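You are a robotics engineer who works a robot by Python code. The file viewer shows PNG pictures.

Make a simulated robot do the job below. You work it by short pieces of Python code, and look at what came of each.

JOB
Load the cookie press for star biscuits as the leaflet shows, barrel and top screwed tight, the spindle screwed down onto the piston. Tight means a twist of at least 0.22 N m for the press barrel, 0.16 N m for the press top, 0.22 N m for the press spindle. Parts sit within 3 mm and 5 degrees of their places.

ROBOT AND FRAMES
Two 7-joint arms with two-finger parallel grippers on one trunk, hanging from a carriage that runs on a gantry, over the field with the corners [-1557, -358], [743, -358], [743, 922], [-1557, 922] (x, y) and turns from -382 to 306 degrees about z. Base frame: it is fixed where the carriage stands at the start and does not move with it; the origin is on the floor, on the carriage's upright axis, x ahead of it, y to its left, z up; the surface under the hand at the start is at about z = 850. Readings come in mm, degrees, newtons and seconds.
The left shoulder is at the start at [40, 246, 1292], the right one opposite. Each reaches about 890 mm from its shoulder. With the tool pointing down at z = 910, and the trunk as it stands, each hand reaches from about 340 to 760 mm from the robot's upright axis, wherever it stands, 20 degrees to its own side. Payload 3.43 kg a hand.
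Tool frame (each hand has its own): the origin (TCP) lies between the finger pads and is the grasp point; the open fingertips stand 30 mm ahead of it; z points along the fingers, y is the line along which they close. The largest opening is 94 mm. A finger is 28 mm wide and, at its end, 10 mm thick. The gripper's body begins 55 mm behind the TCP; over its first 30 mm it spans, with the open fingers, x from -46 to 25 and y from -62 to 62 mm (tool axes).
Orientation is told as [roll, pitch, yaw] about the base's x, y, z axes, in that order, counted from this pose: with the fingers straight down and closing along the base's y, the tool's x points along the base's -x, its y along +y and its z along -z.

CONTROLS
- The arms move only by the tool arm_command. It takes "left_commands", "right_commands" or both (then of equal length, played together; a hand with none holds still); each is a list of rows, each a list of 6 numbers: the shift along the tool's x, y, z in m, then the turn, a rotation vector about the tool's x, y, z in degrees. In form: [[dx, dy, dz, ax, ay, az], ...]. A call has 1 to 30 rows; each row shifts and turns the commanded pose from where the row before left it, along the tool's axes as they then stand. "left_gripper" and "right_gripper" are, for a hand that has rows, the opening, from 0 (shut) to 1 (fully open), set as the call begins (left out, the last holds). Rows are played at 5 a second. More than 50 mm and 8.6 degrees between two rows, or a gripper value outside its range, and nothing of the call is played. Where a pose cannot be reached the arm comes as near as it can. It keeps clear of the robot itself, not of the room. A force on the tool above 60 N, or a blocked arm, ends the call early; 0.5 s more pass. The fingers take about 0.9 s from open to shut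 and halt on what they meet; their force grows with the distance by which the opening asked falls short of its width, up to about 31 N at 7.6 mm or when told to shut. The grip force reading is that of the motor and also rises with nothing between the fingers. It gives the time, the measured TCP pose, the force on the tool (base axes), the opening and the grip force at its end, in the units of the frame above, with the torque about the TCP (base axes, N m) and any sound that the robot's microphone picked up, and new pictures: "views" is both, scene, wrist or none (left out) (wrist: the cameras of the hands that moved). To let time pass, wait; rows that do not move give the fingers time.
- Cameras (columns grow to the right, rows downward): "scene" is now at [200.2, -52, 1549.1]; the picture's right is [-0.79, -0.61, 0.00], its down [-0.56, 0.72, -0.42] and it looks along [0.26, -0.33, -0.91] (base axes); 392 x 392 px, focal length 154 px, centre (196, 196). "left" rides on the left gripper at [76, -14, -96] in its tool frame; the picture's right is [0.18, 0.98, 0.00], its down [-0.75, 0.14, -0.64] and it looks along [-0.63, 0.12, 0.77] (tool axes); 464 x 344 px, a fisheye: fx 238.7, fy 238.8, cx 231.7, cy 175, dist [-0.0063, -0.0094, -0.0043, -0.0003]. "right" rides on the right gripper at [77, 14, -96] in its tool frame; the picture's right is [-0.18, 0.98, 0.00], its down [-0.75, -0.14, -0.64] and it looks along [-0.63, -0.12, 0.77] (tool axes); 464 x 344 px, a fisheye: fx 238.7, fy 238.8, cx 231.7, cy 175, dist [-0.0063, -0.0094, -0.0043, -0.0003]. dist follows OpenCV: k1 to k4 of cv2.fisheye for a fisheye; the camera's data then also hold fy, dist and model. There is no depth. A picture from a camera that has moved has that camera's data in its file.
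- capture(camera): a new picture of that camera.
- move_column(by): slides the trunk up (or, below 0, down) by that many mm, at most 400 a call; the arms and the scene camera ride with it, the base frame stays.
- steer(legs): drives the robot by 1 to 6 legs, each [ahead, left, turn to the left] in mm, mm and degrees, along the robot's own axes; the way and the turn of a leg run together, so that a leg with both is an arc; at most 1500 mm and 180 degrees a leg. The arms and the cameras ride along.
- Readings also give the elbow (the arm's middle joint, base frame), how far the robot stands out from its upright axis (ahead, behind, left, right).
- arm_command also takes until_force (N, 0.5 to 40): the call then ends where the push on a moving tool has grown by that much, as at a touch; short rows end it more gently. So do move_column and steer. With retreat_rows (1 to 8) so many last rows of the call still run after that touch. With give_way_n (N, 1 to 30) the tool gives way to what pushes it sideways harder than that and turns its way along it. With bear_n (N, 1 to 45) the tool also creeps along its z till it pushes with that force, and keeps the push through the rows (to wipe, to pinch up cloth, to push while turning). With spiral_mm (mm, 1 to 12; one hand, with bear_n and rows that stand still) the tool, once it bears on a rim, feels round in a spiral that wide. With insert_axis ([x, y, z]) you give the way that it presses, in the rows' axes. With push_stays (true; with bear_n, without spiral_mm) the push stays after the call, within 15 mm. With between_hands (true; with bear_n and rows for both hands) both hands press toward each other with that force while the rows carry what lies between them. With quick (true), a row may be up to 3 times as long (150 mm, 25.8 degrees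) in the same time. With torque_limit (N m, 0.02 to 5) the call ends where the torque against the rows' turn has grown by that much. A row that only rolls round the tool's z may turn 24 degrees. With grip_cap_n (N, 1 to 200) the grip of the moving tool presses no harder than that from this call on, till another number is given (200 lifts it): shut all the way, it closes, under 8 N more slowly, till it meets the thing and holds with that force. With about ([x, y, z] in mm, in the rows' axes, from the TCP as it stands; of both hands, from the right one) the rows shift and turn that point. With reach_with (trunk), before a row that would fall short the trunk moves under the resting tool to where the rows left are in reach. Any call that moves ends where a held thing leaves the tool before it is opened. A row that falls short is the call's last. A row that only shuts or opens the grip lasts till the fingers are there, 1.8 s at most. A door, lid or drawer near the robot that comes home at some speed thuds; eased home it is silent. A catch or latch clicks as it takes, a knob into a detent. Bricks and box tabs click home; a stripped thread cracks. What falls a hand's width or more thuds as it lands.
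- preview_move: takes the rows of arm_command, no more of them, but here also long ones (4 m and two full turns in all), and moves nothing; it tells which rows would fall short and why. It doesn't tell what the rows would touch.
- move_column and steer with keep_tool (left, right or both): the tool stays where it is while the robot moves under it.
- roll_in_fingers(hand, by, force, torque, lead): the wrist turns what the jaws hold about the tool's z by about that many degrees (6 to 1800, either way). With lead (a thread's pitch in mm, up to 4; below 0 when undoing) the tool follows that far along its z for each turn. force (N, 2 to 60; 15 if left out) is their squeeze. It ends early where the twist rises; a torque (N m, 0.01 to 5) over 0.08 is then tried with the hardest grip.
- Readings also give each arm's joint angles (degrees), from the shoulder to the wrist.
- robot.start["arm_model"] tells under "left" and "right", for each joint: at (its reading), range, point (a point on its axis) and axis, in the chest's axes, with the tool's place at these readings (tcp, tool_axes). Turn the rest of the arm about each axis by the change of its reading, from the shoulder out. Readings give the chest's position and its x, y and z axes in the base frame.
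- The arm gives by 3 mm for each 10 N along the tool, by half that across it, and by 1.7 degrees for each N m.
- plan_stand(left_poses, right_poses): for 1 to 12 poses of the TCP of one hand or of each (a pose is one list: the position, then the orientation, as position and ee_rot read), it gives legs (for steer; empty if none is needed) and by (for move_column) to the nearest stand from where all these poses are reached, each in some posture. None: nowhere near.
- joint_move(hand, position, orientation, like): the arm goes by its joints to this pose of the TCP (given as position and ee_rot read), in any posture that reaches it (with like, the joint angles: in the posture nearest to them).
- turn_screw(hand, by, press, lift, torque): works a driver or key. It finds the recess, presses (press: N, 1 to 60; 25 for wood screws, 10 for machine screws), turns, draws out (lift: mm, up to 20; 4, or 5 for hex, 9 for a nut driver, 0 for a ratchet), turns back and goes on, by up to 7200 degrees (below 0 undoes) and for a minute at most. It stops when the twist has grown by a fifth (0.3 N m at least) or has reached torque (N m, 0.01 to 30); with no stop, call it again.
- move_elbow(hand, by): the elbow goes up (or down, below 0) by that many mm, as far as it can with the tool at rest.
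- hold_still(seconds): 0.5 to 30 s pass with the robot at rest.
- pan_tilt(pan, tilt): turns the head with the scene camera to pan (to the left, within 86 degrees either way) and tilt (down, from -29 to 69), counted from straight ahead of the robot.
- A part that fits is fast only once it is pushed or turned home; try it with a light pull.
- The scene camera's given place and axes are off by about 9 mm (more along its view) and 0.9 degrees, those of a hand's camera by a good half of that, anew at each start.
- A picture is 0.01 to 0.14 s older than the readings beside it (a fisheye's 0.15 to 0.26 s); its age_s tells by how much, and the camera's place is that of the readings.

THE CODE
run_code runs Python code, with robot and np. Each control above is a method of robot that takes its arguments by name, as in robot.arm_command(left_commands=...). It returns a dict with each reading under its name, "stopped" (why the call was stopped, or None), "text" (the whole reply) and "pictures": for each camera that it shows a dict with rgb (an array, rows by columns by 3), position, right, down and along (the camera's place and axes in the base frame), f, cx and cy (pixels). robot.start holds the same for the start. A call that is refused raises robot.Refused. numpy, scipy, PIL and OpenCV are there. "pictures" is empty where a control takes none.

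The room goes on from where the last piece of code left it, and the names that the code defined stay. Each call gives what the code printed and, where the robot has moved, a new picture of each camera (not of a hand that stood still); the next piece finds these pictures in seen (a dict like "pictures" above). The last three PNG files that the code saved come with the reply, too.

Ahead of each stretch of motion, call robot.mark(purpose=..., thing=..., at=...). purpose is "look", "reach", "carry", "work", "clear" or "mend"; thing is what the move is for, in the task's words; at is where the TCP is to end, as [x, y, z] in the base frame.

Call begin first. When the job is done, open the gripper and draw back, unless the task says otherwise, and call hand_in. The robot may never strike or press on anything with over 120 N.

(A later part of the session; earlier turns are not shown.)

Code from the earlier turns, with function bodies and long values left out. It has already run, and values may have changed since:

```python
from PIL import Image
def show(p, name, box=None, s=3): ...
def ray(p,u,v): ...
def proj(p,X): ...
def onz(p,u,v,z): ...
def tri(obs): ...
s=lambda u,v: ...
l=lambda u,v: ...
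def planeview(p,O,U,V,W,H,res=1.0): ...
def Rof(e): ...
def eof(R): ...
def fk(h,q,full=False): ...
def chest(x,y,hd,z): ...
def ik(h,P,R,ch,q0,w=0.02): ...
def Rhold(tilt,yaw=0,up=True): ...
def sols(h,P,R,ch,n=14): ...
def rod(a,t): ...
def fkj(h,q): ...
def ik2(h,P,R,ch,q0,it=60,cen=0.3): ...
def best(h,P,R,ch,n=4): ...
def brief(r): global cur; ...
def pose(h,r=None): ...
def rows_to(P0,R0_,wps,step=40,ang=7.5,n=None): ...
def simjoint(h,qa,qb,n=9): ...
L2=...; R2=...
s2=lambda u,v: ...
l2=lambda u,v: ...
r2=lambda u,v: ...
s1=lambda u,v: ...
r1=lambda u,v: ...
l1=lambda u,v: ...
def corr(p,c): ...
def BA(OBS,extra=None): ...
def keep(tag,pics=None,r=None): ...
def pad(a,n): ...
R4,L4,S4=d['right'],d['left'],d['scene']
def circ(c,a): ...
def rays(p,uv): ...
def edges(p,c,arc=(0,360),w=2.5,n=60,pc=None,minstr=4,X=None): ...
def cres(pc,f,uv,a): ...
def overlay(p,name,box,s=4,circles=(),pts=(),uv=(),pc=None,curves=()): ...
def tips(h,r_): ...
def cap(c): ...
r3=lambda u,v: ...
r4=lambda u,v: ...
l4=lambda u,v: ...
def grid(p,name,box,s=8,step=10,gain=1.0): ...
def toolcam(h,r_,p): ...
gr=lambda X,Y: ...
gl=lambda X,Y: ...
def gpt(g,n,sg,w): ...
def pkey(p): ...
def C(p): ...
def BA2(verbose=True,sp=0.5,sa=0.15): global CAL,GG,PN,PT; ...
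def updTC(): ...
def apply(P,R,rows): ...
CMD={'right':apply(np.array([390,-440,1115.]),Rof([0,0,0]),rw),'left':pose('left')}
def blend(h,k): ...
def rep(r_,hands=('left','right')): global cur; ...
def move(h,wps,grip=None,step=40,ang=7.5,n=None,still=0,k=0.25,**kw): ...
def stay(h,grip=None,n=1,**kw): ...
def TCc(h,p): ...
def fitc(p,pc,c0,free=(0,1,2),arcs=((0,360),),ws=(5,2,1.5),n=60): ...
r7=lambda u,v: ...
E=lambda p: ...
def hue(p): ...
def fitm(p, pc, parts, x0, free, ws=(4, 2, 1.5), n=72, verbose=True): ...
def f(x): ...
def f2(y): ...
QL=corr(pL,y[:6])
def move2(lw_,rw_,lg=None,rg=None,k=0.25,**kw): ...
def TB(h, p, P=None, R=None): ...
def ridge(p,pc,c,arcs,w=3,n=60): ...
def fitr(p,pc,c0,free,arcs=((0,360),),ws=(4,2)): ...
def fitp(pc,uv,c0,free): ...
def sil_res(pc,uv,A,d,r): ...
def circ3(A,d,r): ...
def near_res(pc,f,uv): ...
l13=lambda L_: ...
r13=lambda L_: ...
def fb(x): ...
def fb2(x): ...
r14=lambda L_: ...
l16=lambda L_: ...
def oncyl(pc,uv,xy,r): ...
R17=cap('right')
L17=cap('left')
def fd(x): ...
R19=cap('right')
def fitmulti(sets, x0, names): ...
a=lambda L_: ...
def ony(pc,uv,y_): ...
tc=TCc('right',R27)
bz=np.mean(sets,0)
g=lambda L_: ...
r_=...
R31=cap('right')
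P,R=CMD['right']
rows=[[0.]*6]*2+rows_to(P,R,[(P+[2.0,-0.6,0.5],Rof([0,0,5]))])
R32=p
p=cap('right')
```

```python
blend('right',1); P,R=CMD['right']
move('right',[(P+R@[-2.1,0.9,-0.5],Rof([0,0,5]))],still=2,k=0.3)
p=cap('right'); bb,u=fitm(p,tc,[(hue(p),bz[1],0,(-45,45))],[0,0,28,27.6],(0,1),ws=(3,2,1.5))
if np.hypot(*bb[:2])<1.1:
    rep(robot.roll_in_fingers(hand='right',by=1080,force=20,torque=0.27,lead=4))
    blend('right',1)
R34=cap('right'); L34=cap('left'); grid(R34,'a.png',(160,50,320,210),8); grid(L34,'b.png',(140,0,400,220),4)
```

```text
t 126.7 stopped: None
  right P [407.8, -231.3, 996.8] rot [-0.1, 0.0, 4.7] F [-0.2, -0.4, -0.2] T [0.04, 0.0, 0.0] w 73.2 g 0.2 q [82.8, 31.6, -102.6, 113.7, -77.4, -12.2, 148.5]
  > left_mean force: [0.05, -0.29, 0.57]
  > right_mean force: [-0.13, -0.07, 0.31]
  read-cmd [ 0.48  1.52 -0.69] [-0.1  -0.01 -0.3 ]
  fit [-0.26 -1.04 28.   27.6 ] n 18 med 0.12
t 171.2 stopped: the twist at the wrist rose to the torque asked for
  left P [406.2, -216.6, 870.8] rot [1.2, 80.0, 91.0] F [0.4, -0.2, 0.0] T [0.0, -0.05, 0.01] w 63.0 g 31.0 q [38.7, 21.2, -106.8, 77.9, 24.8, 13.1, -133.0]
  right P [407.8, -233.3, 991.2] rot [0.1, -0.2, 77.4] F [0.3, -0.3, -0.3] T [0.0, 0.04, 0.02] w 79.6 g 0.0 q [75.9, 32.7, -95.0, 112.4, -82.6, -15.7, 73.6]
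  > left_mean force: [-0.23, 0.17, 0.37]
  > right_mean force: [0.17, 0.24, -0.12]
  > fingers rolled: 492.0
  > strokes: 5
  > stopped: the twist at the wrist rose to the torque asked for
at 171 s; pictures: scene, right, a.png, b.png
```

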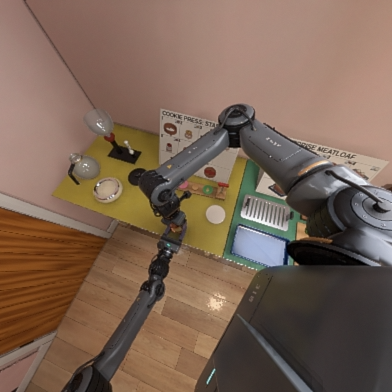

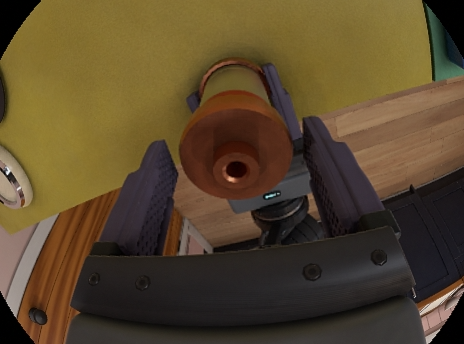

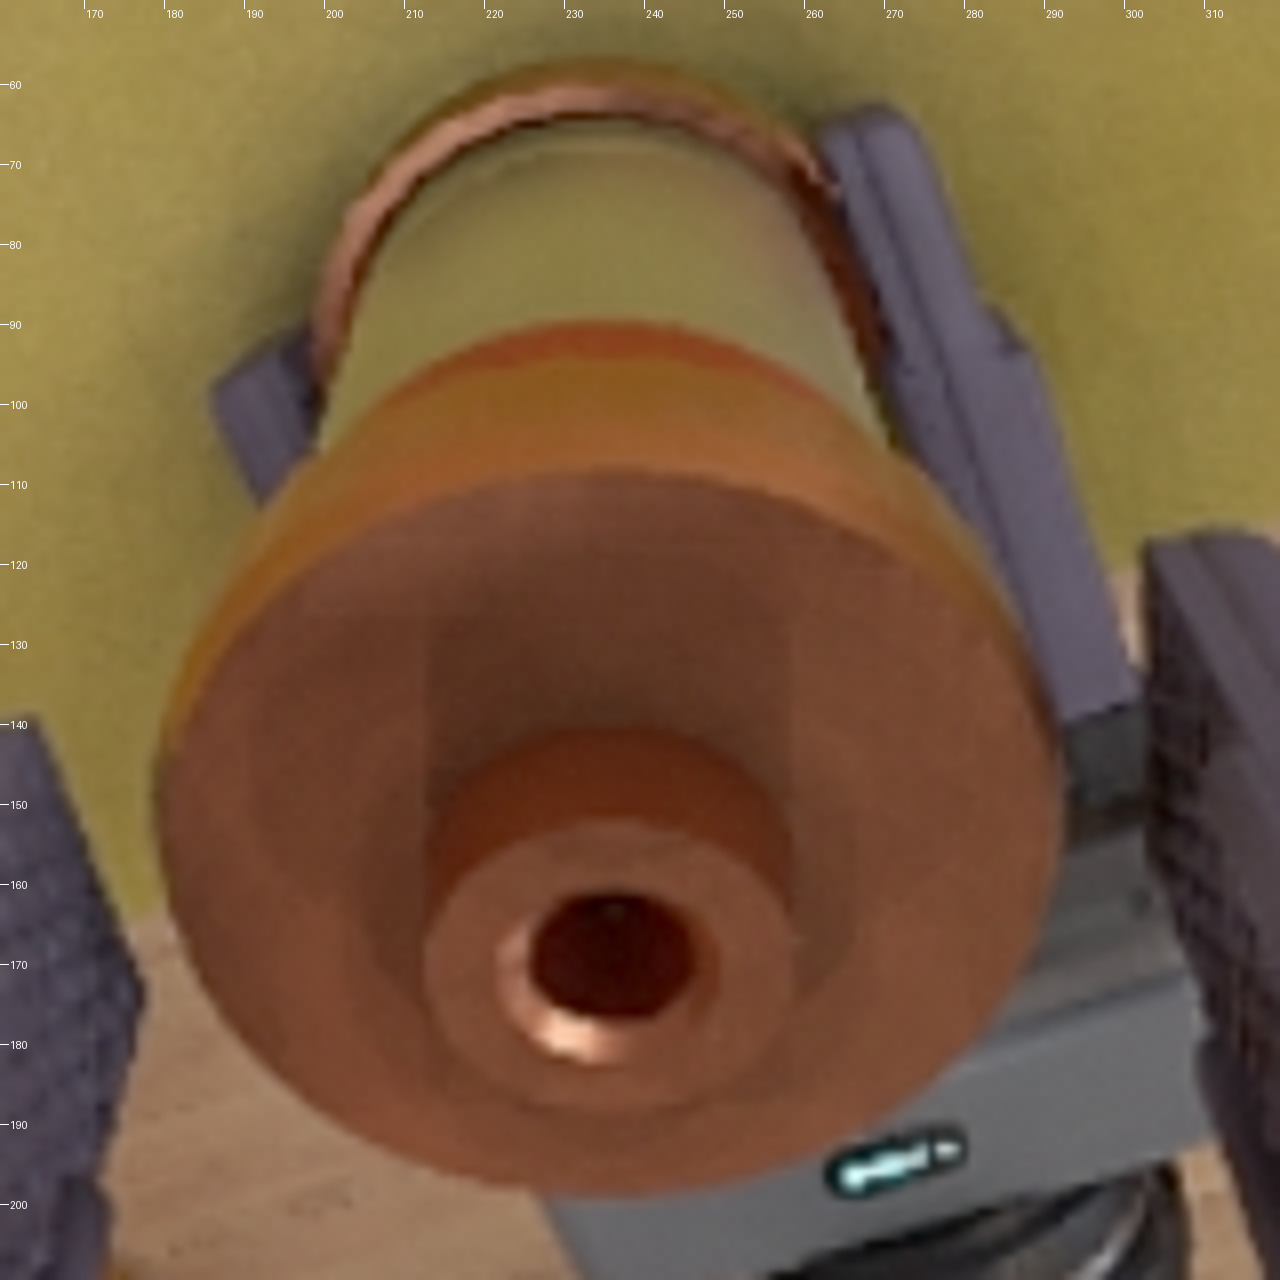

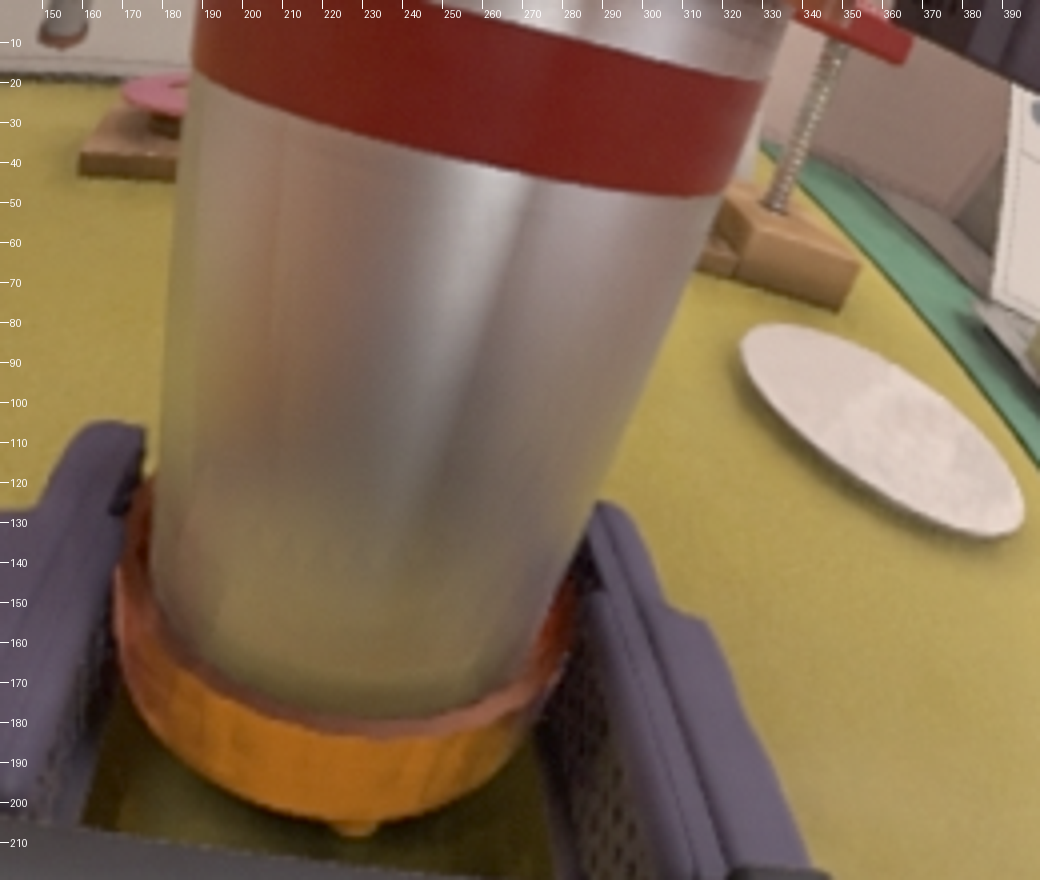

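```python
keep('toptight',{'left':L34,'right':R34})
fa=g([(600,466),(420,500),(380,1152),(620,1198),(830,1155),(820,505)]) if False else None
g=lambda L_:np.array(L_)/8-.5+[160,50]
xx=fitmulti([(tc,g([(600,466),(420,500),(380,1152),(620,1198),(830,1155),(820,505)]),lambda x:[x[0],x[1],x[2],30.8]),(tc,g([(610,817),(424,965),(797,965),(610,1109)]),lambda x:[x[0],x[1],x[2]-9.8,12.0]),(tc,g([(610,893),(531,955),(695,955),(612,1019)]),lambda x:[x[0],x[1],x[2]-8,x[3]])],[0,0,19,5],'x y zf rbore'.split())
P,R=pose('right'); print(P+R@xx[:3])
def mosaic(items,name,s=6):
    ims=[grid(p,None,b,s) for p,b in items]; W_=Image.new('RGB',(sum(i.width+8 for i in ims),max(i.height for i in ims))); x_=0
    for i in ims: W_.paste(i,(x_,0)); x_+=i.width+8
    W_.save(name)
mosaic([(R17,(355,105,464,245)),(L17,(310,0,380,85))],'a.png',8)
mosaic([(R2,(275,0,340,45)),(L2,(20,15,85,70))],'b.png',10)
mosaic([(R19,(390,55,464,135)),(L4,(285,0,345,70))],'c.png',10)
```

```text
{'x': 0.4, 'y': 0.3, 'zf': 15.4, 'rbore': 5.3} 0.3
[ 407.41 -233.58  975.82]
at 171 s; pictures: a.png, b.png, c.png
```

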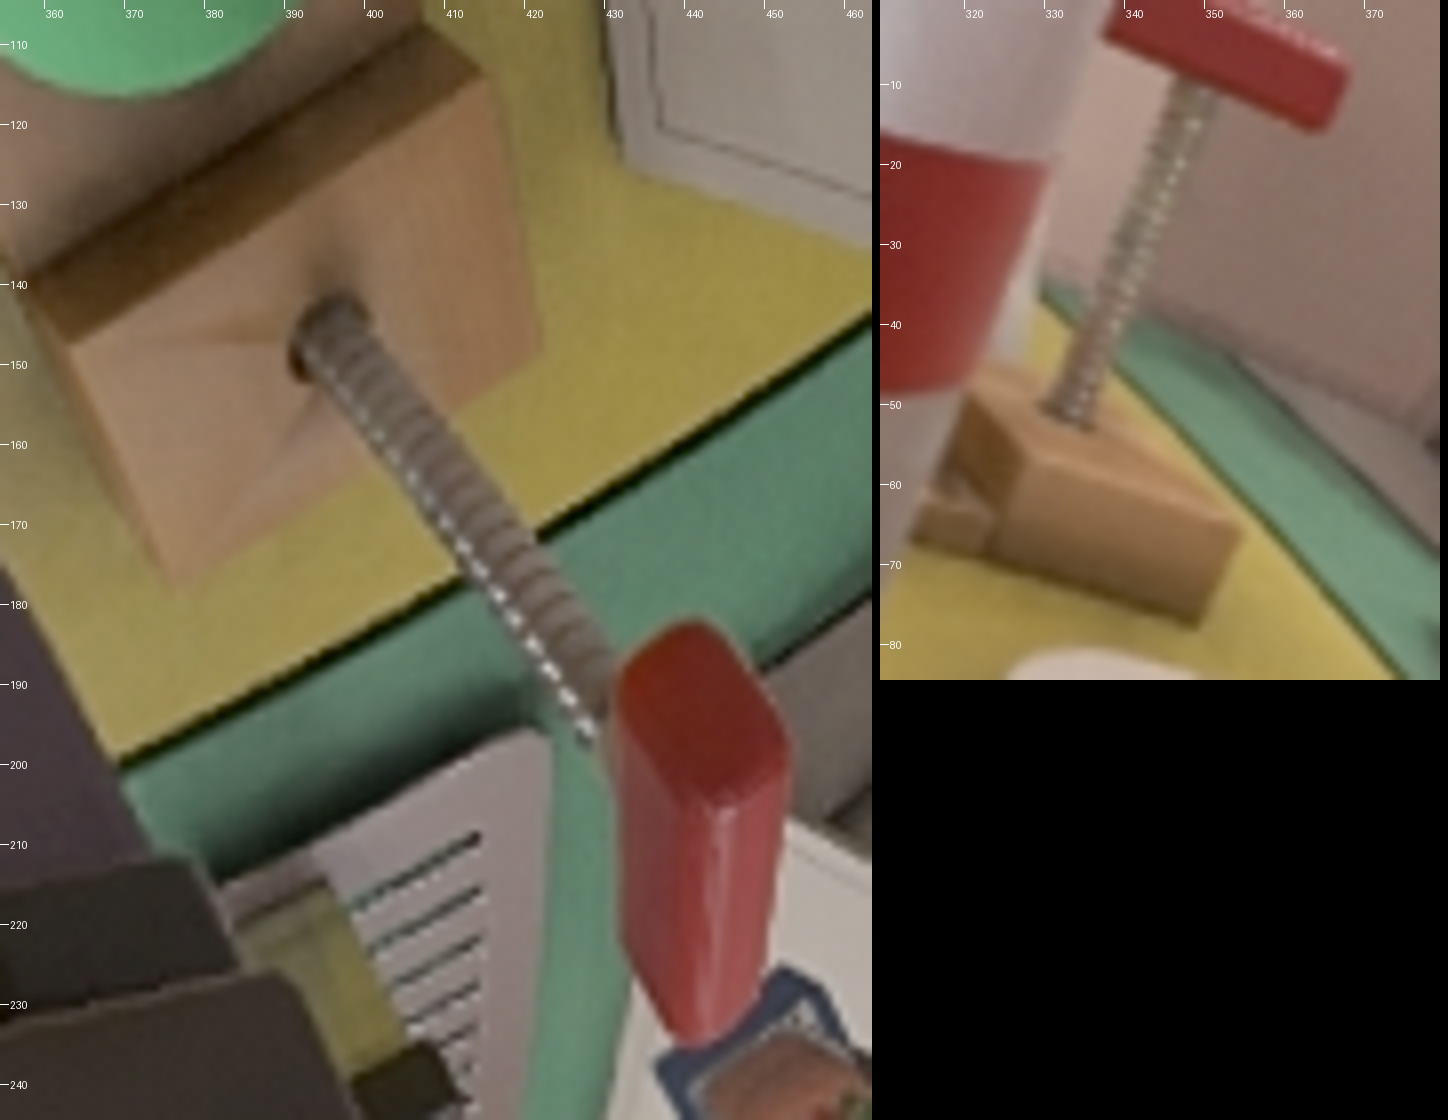

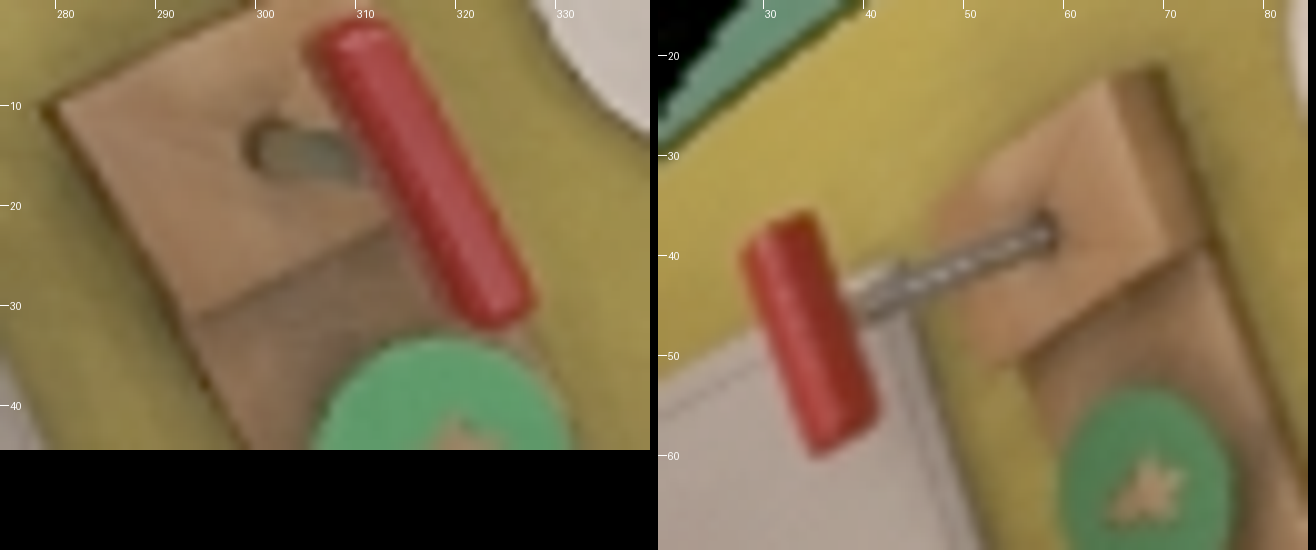

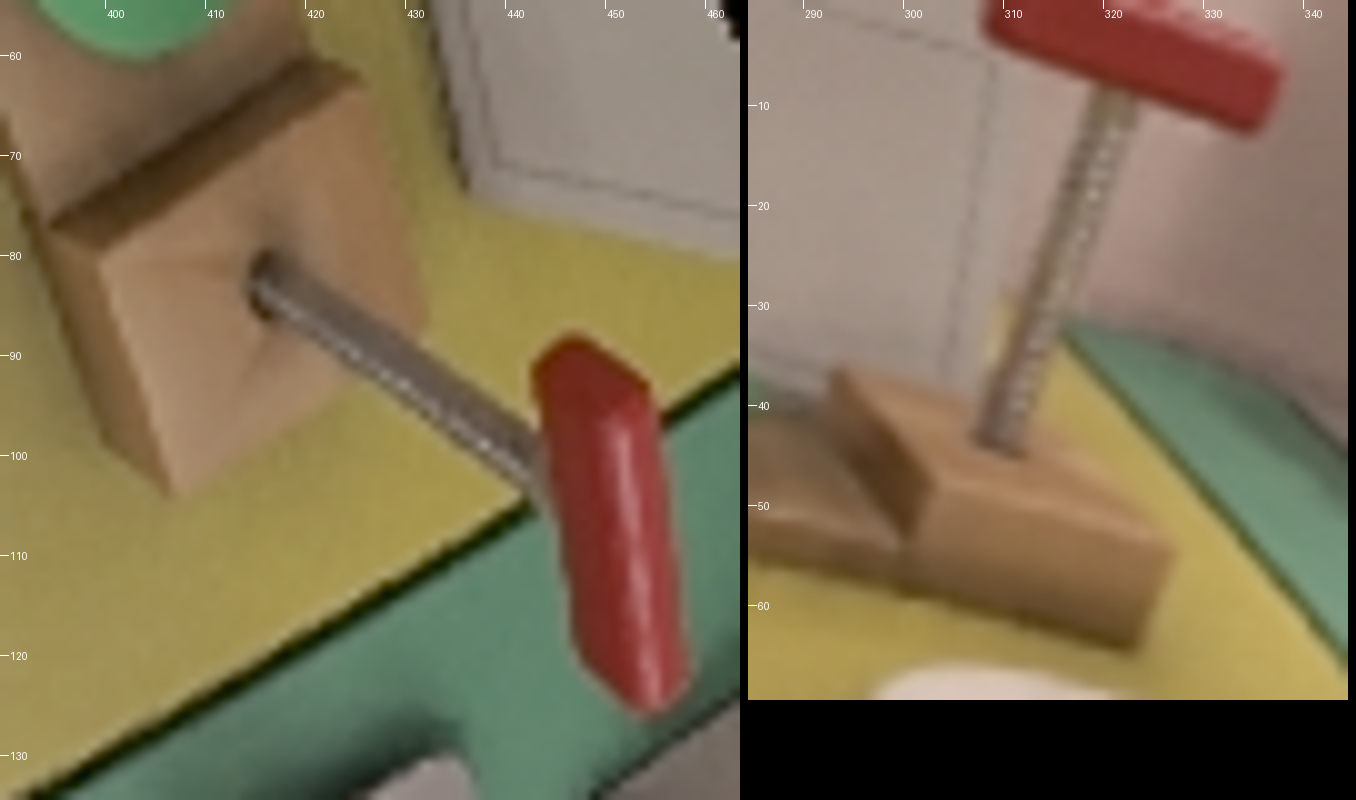

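```python
c17=TB('right',R17,np.array([367.2,-362.3,951.2]),Rof([0,0,155.3])); cL17=TB('left',L17); c19=TB('right',R19,np.array([409.3,-233.3,1081.6]),Rof([0,0,155])); cR2=C(R2); cL2=C(L2)
print('hole',tri([(c17,395.3,146),(cL17,333.3,51.3),(cR2,301,14),(cL2,57.7,37.6),(c19,417,83),(QL,309.7,44)]))
print('+x end',tri([(c17,442.3,193.7),(c19,448.7,91.5),(cR2,324,30),(cL2,38,57.5)]))
print('-x end',tri([(cR2,310,3.5),(cL2,31.5,37.5),(cL17,366,12),(QL,336.5,9.5),(c17,440.5,226),(c19,453,120)]))
print('block corners',tri([(c17,363.2,147.6),(c19,399.3,80.5),(cL17,328.3,56.5),(QL,302.7,48),(cL2,70.3,39.7)]),tri([(c17,376.8,178.5),(c19,406.8,104.3),(cL17,355,65.7),(QL,327.3,54.3),(cL2,64.7,22.3)]))
```

```text
hole (array([ 255.3, -478.2,  872.9]), [[0.7, -0.6], [-1.1, 1.0], [1.0, -0.4], [0.6, -0.1], [1.6, -0.5], [1.4, -0.1]])
+x end (array([ 281. , -475.1,  959. ]), [[0.1, -1.8], [1.7, 0.6], [0.4, -0.4], [0.8, -0.3]])
-x end (array([ 231.1, -478.9,  958.3]), [[-0.1, -1.1], [0.8, -0.3], [-1.6, -0.6], [1.0, -0.9], [-0.3, -2.7], [0.7, 0.8]])
block corners (array([ 276.1, -442.6,  872.9]), [[-0.9, -1.3], [1.0, -0.8], [-0.9, 0.4], [2.3, -0.8], [0.9, -0.1]]) (array([ 228.7, -446.1,  873.8]), [[-1.7, -1.3], [1.3, -0.3], [-0.7, -0.0], [1.7, -0.3], [0.5, -0.1]])
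at 171 s; pictures: none, as the robot has not moved
```

```python
P,R=CMD['right']; R1=Rof([0,0,184.5])
wps=[(P+[0,0,32],Rof([0,0,80])),([385,-275,1040],Rof([0,0,103])),([275,-445,1040],Rof([0,0,172])),([256,-477.3,1012],R1),([256,-477.3,975],R1)]
rws=rows_to(P,R,wps,n=[1,1,1,2,2]); print(len(rws))
later=[([256,-477.3,1020],R1),([290,-420,1100],Rof([0,0,200])),([407,-233,1130],Rof([0,0,260])),([407,-233,1090],Rof([0,0,270]))]
print(robot.preview_move(right_commands=rws+rows_to(*wps[-1][0:1] and (np.array(wps[-1][0],float),R1),later,step=200,ang=60))['text'])
```

```text
19
every row is in reach
at 171 s; pictures: scene
```

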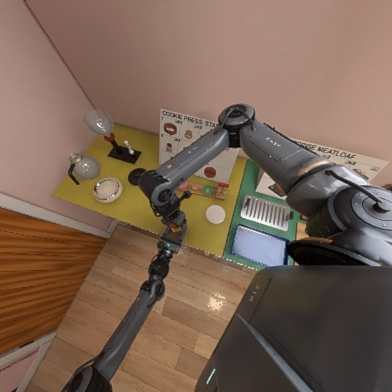

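```python
robot.mark(purpose='reach',thing='press spindle',at=[256,-477.3,975])
move('right',wps,n=[1,1,1,2,2],still=1,k=0.4)
R35=cap('right'); L35=cap('left'); keep('atspindle',{'left':L35,'right':R35})
grid(R35,'a.png',(170,50,310,220),7); grid(L35,'b.png',(310,0,400,90),10)
```

```text
t 175.5 stopped: None
  right P [253.9, -478.2, 976.4] rot [0.0, -0.1, -175.4] F [0.3, 0.5, 0.5] T [0.01, 0.02, -0.03] w 79.6 g 0.0 q [96.6, 79.8, -126.1, 120.9, -63.7, -13.5, -75.2]
  read-cmd [-2.1 -0.9  1.4] [-0.01  0.1   0.1 ]
at 176 s; pictures: scene, right, a.png, b.png
```

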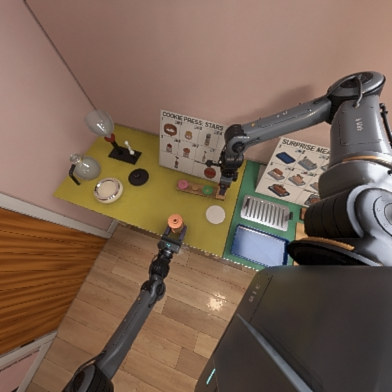

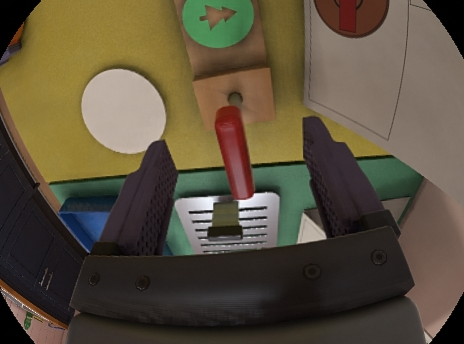

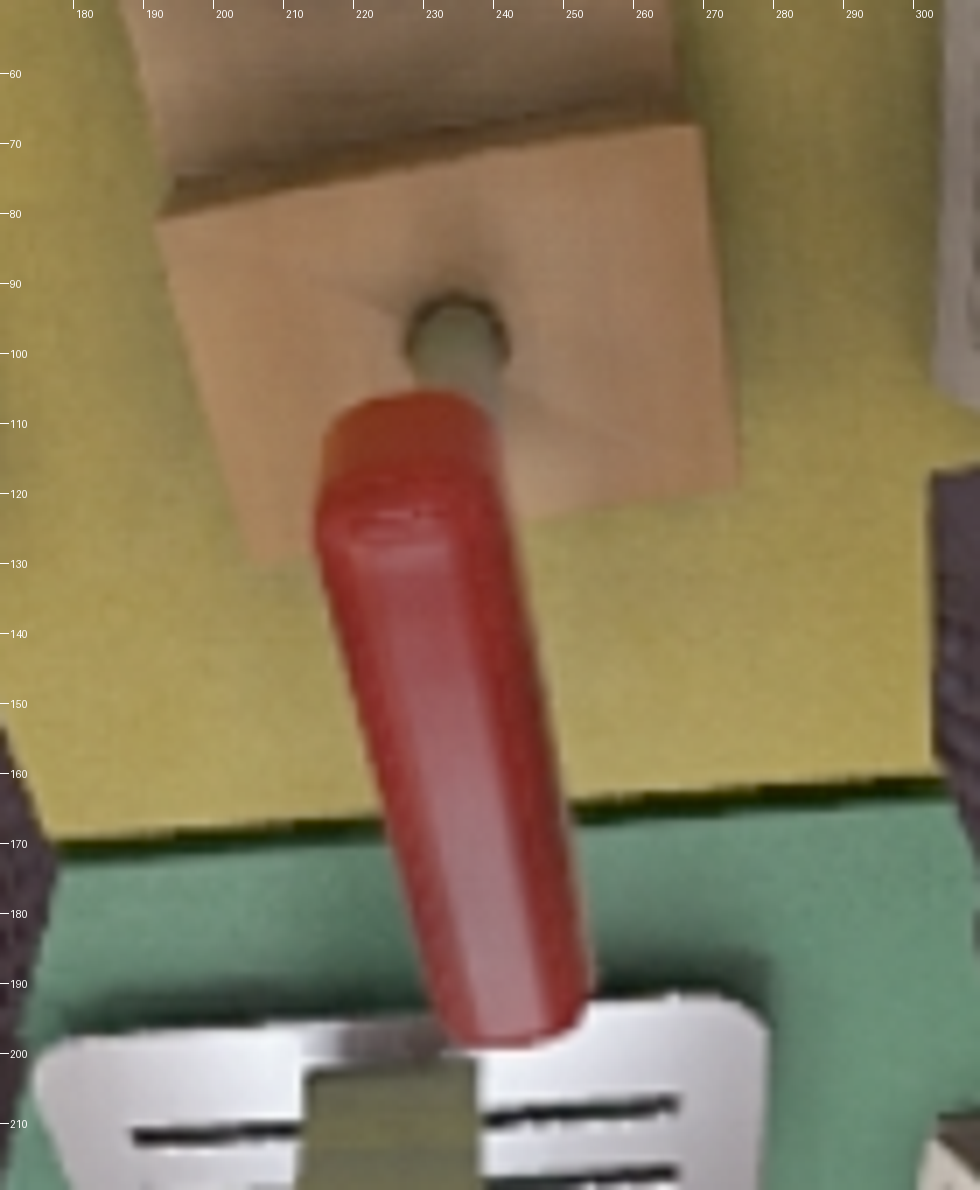

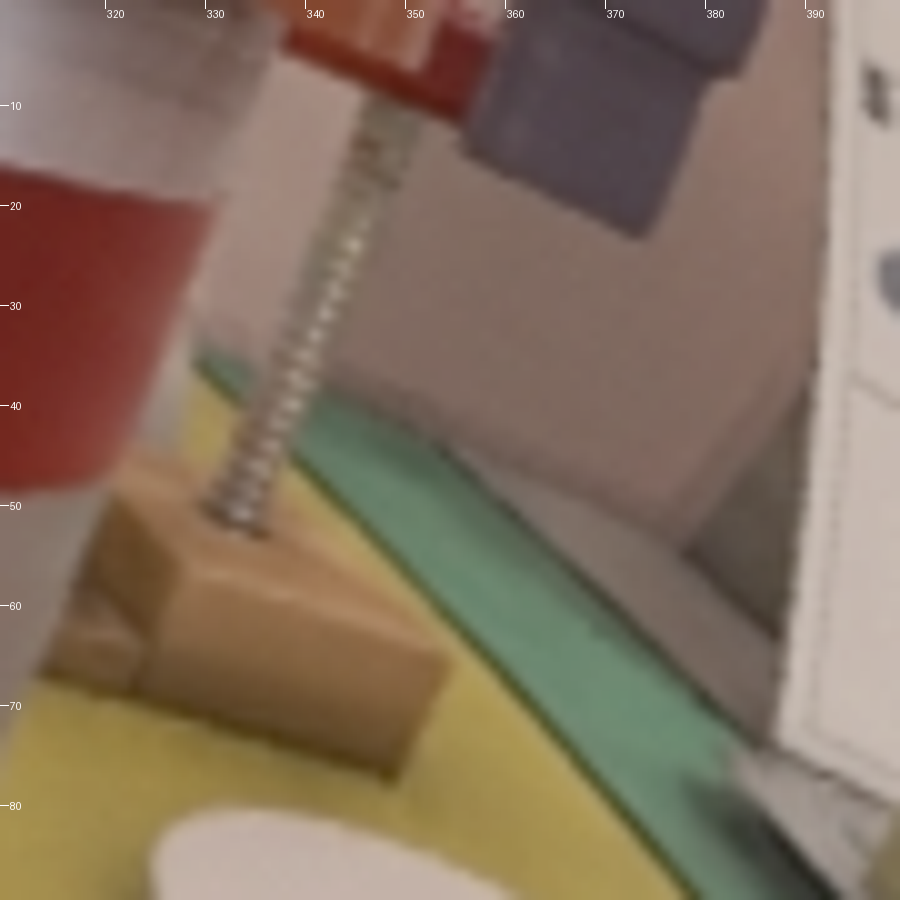

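```python
g=lambda L_:np.array(L_,float)/7-.5+[170,50]
tc=TCc('right',R35); print(CMD['right'][0],tc['position'])
print('hole',onz(tc,*g((458,347)),102.5), 'left/right',onz(tc,*g((404,350)),102.5),onz(tc,*g((511,345)),102.5))
for z in (8,9.5,11):
    a_,b_=onz(tc,*g((388,525)),z+1),onz(tc,*g((500,1046)),z+.5)
    print(z,a_,b_,(a_+b_)/2,'bottom near',onz(tc,*g((415,392)),z+15.5),'sides',[onz(tc,*g(q),z+dz)[:2] for q,dz in(((318,545),3.5),((432,1005),3.5),((503,480),7),((590,970),7))])
# the same end seen by the side views
P,R=CMD['right']; cB=TB('right',R35)
print(tri([(cB,*g((402,455))),(c17,442.3,193.7),(c19,448.7,91.5),(cL2,38,57.5)]))
print(tri([(cB,*g((458,347))),(c17,395.3,146),(cL17,333.3,51.3),(c19,417,83)]))
```

```text
[ 255.16 -477.66  975.56] [ 76.3   12.44 -89.04]
hole [  0.79   0.57 102.5 ] left/right [  1.59  -5.96 102.5 ] [ -0.07   6.96 102.5 ]
8 [25.98 -0.4   9.  ] [-22.97  -0.8    8.5 ] [ 1.5  -0.6   8.75] bottom near [28.99  1.78 23.5 ] sides [array([24.07, -5.73]), array([-20.11,  -6.06]), array([24.95,  7.3 ]), array([-21.82,   7.34])]
9.5 [25.21 -0.6  10.5 ] [-24.5  -1.   10. ] [ 0.35 -0.8  10.25] bottom near [28.36  1.64 25.  ] sides [array([23.29, -6.  ]), array([-21.55,  -6.34]), array([24.21,  7.22]), array([-23.23,   7.27])]
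11 [24.44 -0.8  12.  ] [-26.02  -1.21  11.5 ] [-0.79 -1.   11.75] bottom near [27.73  1.5  26.5 ] sides [array([22.51, -6.27]), array([-22.99,  -6.61]), array([23.47,  7.15]), array([-24.65,   7.2 ])]
(array([ 281.3, -475.1,  958.9]), [[-1.8, 2.3], [0.1, -2.1], [1.6, 0.4], [0.9, -0.2]])
(array([ 255.7, -476.6,  873.9]), [[-1.8, 0.8], [-0.1, 0.4], [-0.8, 0.8], [1.2, -0.2]])
at 176 s; pictures: none, as the robot has not moved
```

```python
P,R=CMD['right']
r_=move('right',[(P+R@[0.7,0.5,0],R)],grip=0.0,still=6,grip_cap_n=200,k=0.2)
R36=cap('right'); grid(R36,'a.png',(170,50,310,220),7)
if 8<r_['right_width']<18:
    robot.mark(purpose='carry',thing='press spindle',at=[407.4,-233.4,1105])
    P,R=CMD['right']
    move('right',[(P+[0,0,36],R)],n=[3],until_force=8)
R37=cap('right'); L37=cap('left'); keep('spindleup',{'left':L37,'right':R37}); grid(R37,'b.png',(170,50,310,220),7); grid(L37,'c.png',(310,0,400,90),10)
```

```text
t 178.1 stopped: None
  right P [254.0, -477.7, 976.7] rot [0.0, -0.1, -175.4] F [0.7, 0.8, 0.8] T [0.01, -0.05, 0.01] w 13.2 g 31.1 q [96.6, 79.8, -126.0, 121.0, -63.7, -13.6, -75.2]
  > left_mean force: [-0.15, 0.48, 0.21]
  > right_mean force: [0.33, -0.19, 0.03]
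  read-cmd [-1.9   0.4   1.14] [-0.    0.06  0.06]
t 179.9 stopped: None
  right P [254.9, -478.9, 1012.8] rot [0.0, -0.1, -175.4] F [0.1, 0.2, -0.7] T [0.02, -0.02, 0.0] w 13.2 g 31.0 q [100.3, 82.6, -122.3, 124.4, -70.9, -11.1, -73.2]
  read-cmd [-0.62 -0.88  1.01] [-0.    0.05  0.05]
at 180 s; pictures: scene, right, a.png, b.png, c.png
```

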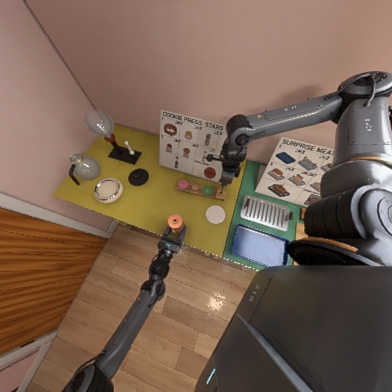

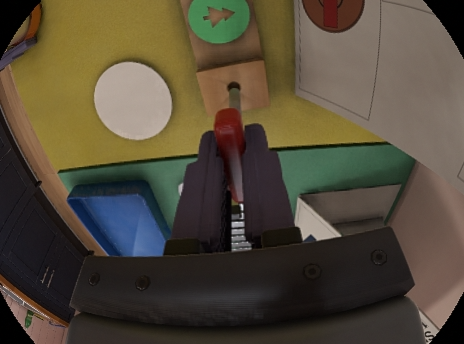

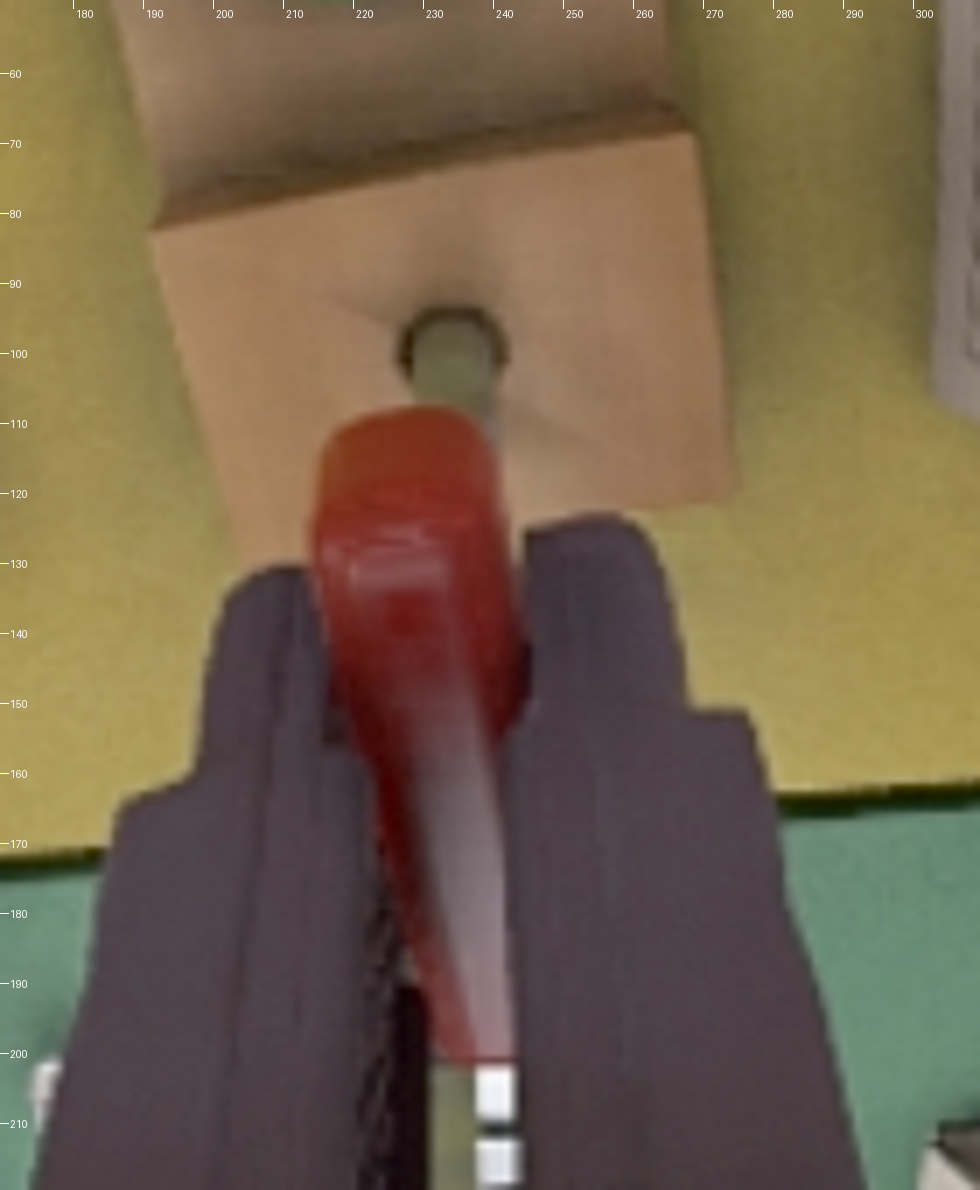

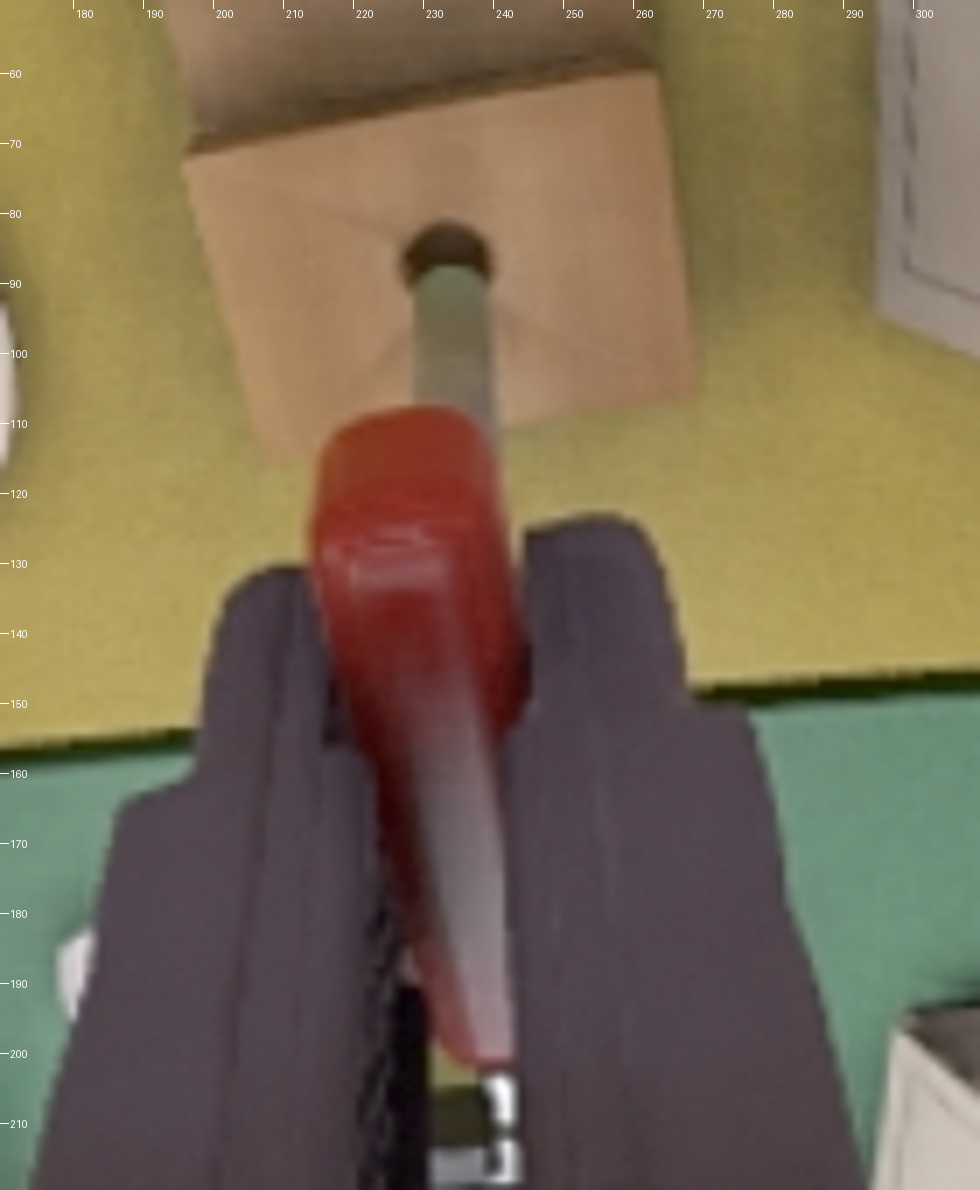

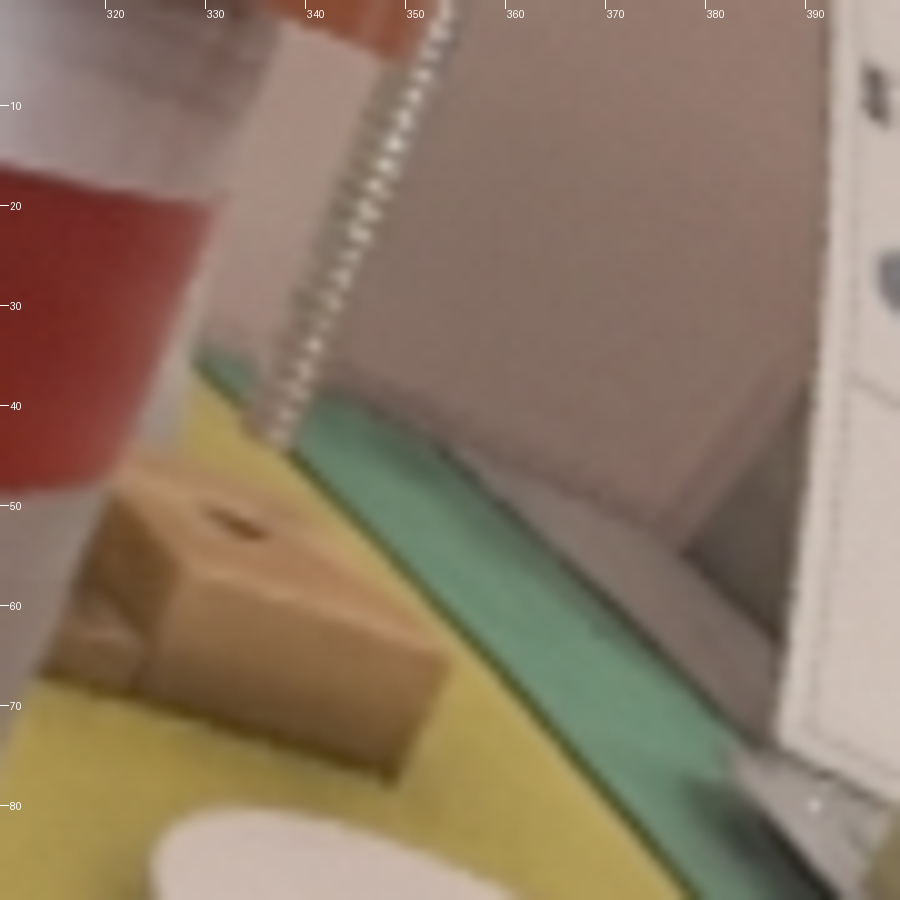

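```python
g=lambda L_:np.array(L_,float)/7-.5+[170,50]
cB=TB('right',R37); P,R=CMD['right']
X,e=tri([(cB,*g((453,297))),(TB('left',L37),336.2,43.6)]); print(X,e,R.T@(X-P))
tipuv=g([(452,265),(425,276),(480,276),(415,310),(491,310)])
for z in (122,124,126): tip=fitp(tc,tipuv,[0,0,z,4.8],(0,1))
tip=fitp(tc,tipuv,[0,0,124,4.8],(0,1))
R1=Rof([0,0,295]); Pt=np.array([407.4,-233.4,1116])-R1@[tip[0],tip[1],0]
wps=[([275,-440,1085],Rof([0,0,205])),([330,-350,1128],Rof([0,0,243])),([395,-252,1135],Rof([0,0,283])),(Pt,R1)]
print(robot.preview_move(right_commands=rows_to(P,R,wps))['text'])
move('right',wps,n=[3,5,5,3],still=2,k=0.3)
R38=cap('right'); grid(R38,'a.png',(190,45,280,135),12)
```

```text
[ 255.  -478.1  889.1] [[-0.1, 0.2], [-0.1, -0.0]] [ -0.21  -0.17 122.94]
  pts [  0.02  -0.1  122.     4.8 ] 0.51
  pts [ -0.66  -0.21 124.     4.8 ] 0.57
  pts [ -1.35  -0.32 126.     4.8 ] 0.63
  pts [ -0.66  -0.21 124.     4.8 ] 0.57
every row is in reach
t 184.0 stopped: None
  right P [409.1, -233.2, 1115.9] rot [0.1, -0.2, -64.8] F [-0.7, 0.1, -1.0] T [0.02, 0.02, 0.01] w 13.2 g 31.3 q [112.1, 29.3, -115.8, 123.1, -67.7, 8.2, -132.3]
  > left_mean force: [-0.61, -0.44, 0.61]
  > right_mean force: [0.08, -0.15, -0.51]
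  read-cmd [ 1.79 -0.49 -0.1 ] [-0.14 -0.18  0.2 ]
at 184 s; pictures: scene, right, a.png
```

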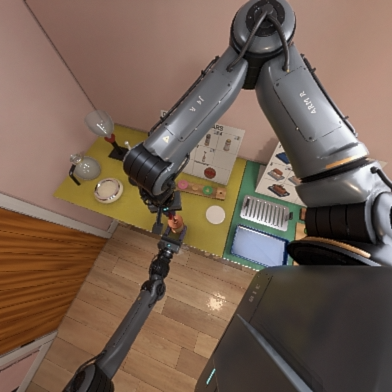

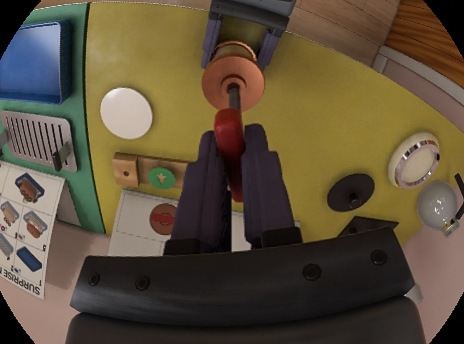

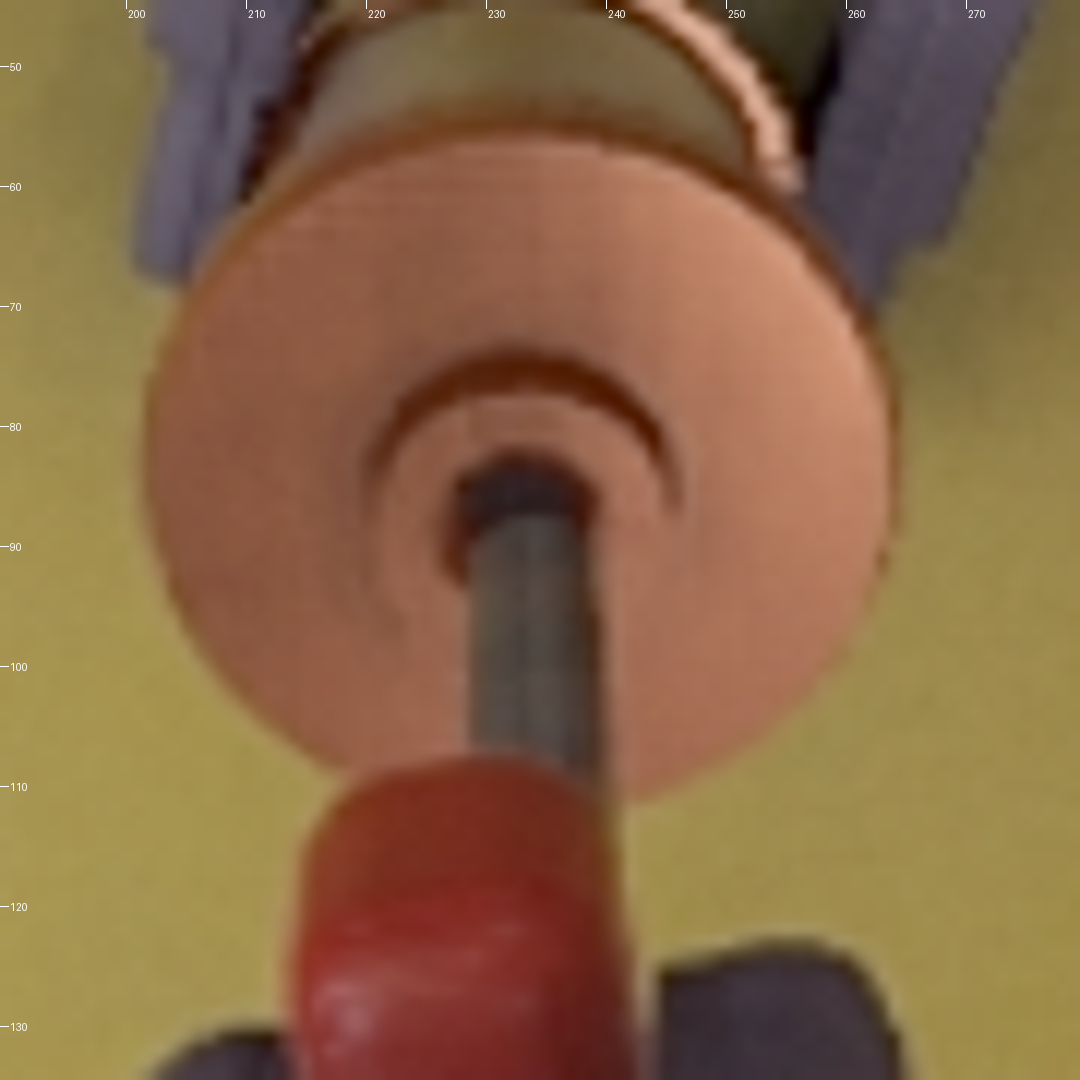

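```python
g=lambda L_:np.array(L_,float)/12-.5+[190,45]
face=g([(520,136),(360,175),(215,295),(150,460),(200,650),(330,765),(660,792),(800,705),(890,460),(840,290),(700,180)]); boss=g([(525,393),(430,420),(377,520),(620,420),(668,510)])
for zf in (141,142.5,144):
    xx=fitmulti([(tc,face,lambda x:[x[0],x[1],zf,x[2]]),(tc,boss,lambda x:[x[0],x[1],zf-9.8,x[3]]),(tc,g([(520,452),(440,545),(600,520),(460,482),(580,478)]),lambda x:[x[0],x[1],zf-9.8,x[4]])],[0,0,30.8,12,7],'x y r rb rh'.split())
for z in (123,124): fitp(tc,g([(532,511),(495,522),(570,522),(470,600),(598,600)]),[0,0,z,4.8],(0,1))
```

```text
{'x': 0.7, 'y': -1.0, 'r': 30.7, 'rb': 11.7, 'rh': 6.4} 0.7
{'x': 0.2, 'y': -1.1, 'r': 30.9, 'rb': 11.8, 'rh': 6.5} 0.7
{'x': -0.3, 'y': -1.2, 'r': 31.1, 'rb': 11.9, 'rh': 6.5} 0.7
  pts [ -0.15  -0.33 123.     4.8 ] 0.79
  pts [ -0.5   -0.39 124.     4.8 ] 0.82
at 184 s; pictures: none, as the robot has not moved
```

```python
P,R=CMD['right']; P1=P+R@[0.5,-0.8,3]
r_=move('right',[(P1,R),(P1+[0,0,-20],R)],n=[1,10],until_force=4)
R39=cap('right'); grid(R39,'a.png',(190,45,280,135),12)
```

```text
t 186.2 stopped: stopped in row 8 (right hand): the force on the tool changed by as much as was asked; the commanded pose now lies on the row's line, as far along as the tool got
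  right P [407.3, -231.8, 1103.9] rot [0.0, 0.0, -64.8] F [0.1, -0.7, 1.0] T [0.0, 0.07, -0.01] w 13.2 g 31.5 q [110.5, 28.9, -116.4, 122.8, -67.1, 6.5, -132.3]
  > stopped in row 8 (right hand): the force on the tool changed by as much as was asked; the commanded pose now lies on the row's line, as far along as the tool got
  read-cmd [ 0.39  0.95 10.93] [0.04 0.05 0.14]
at 186 s; pictures: scene, right, a.png
```

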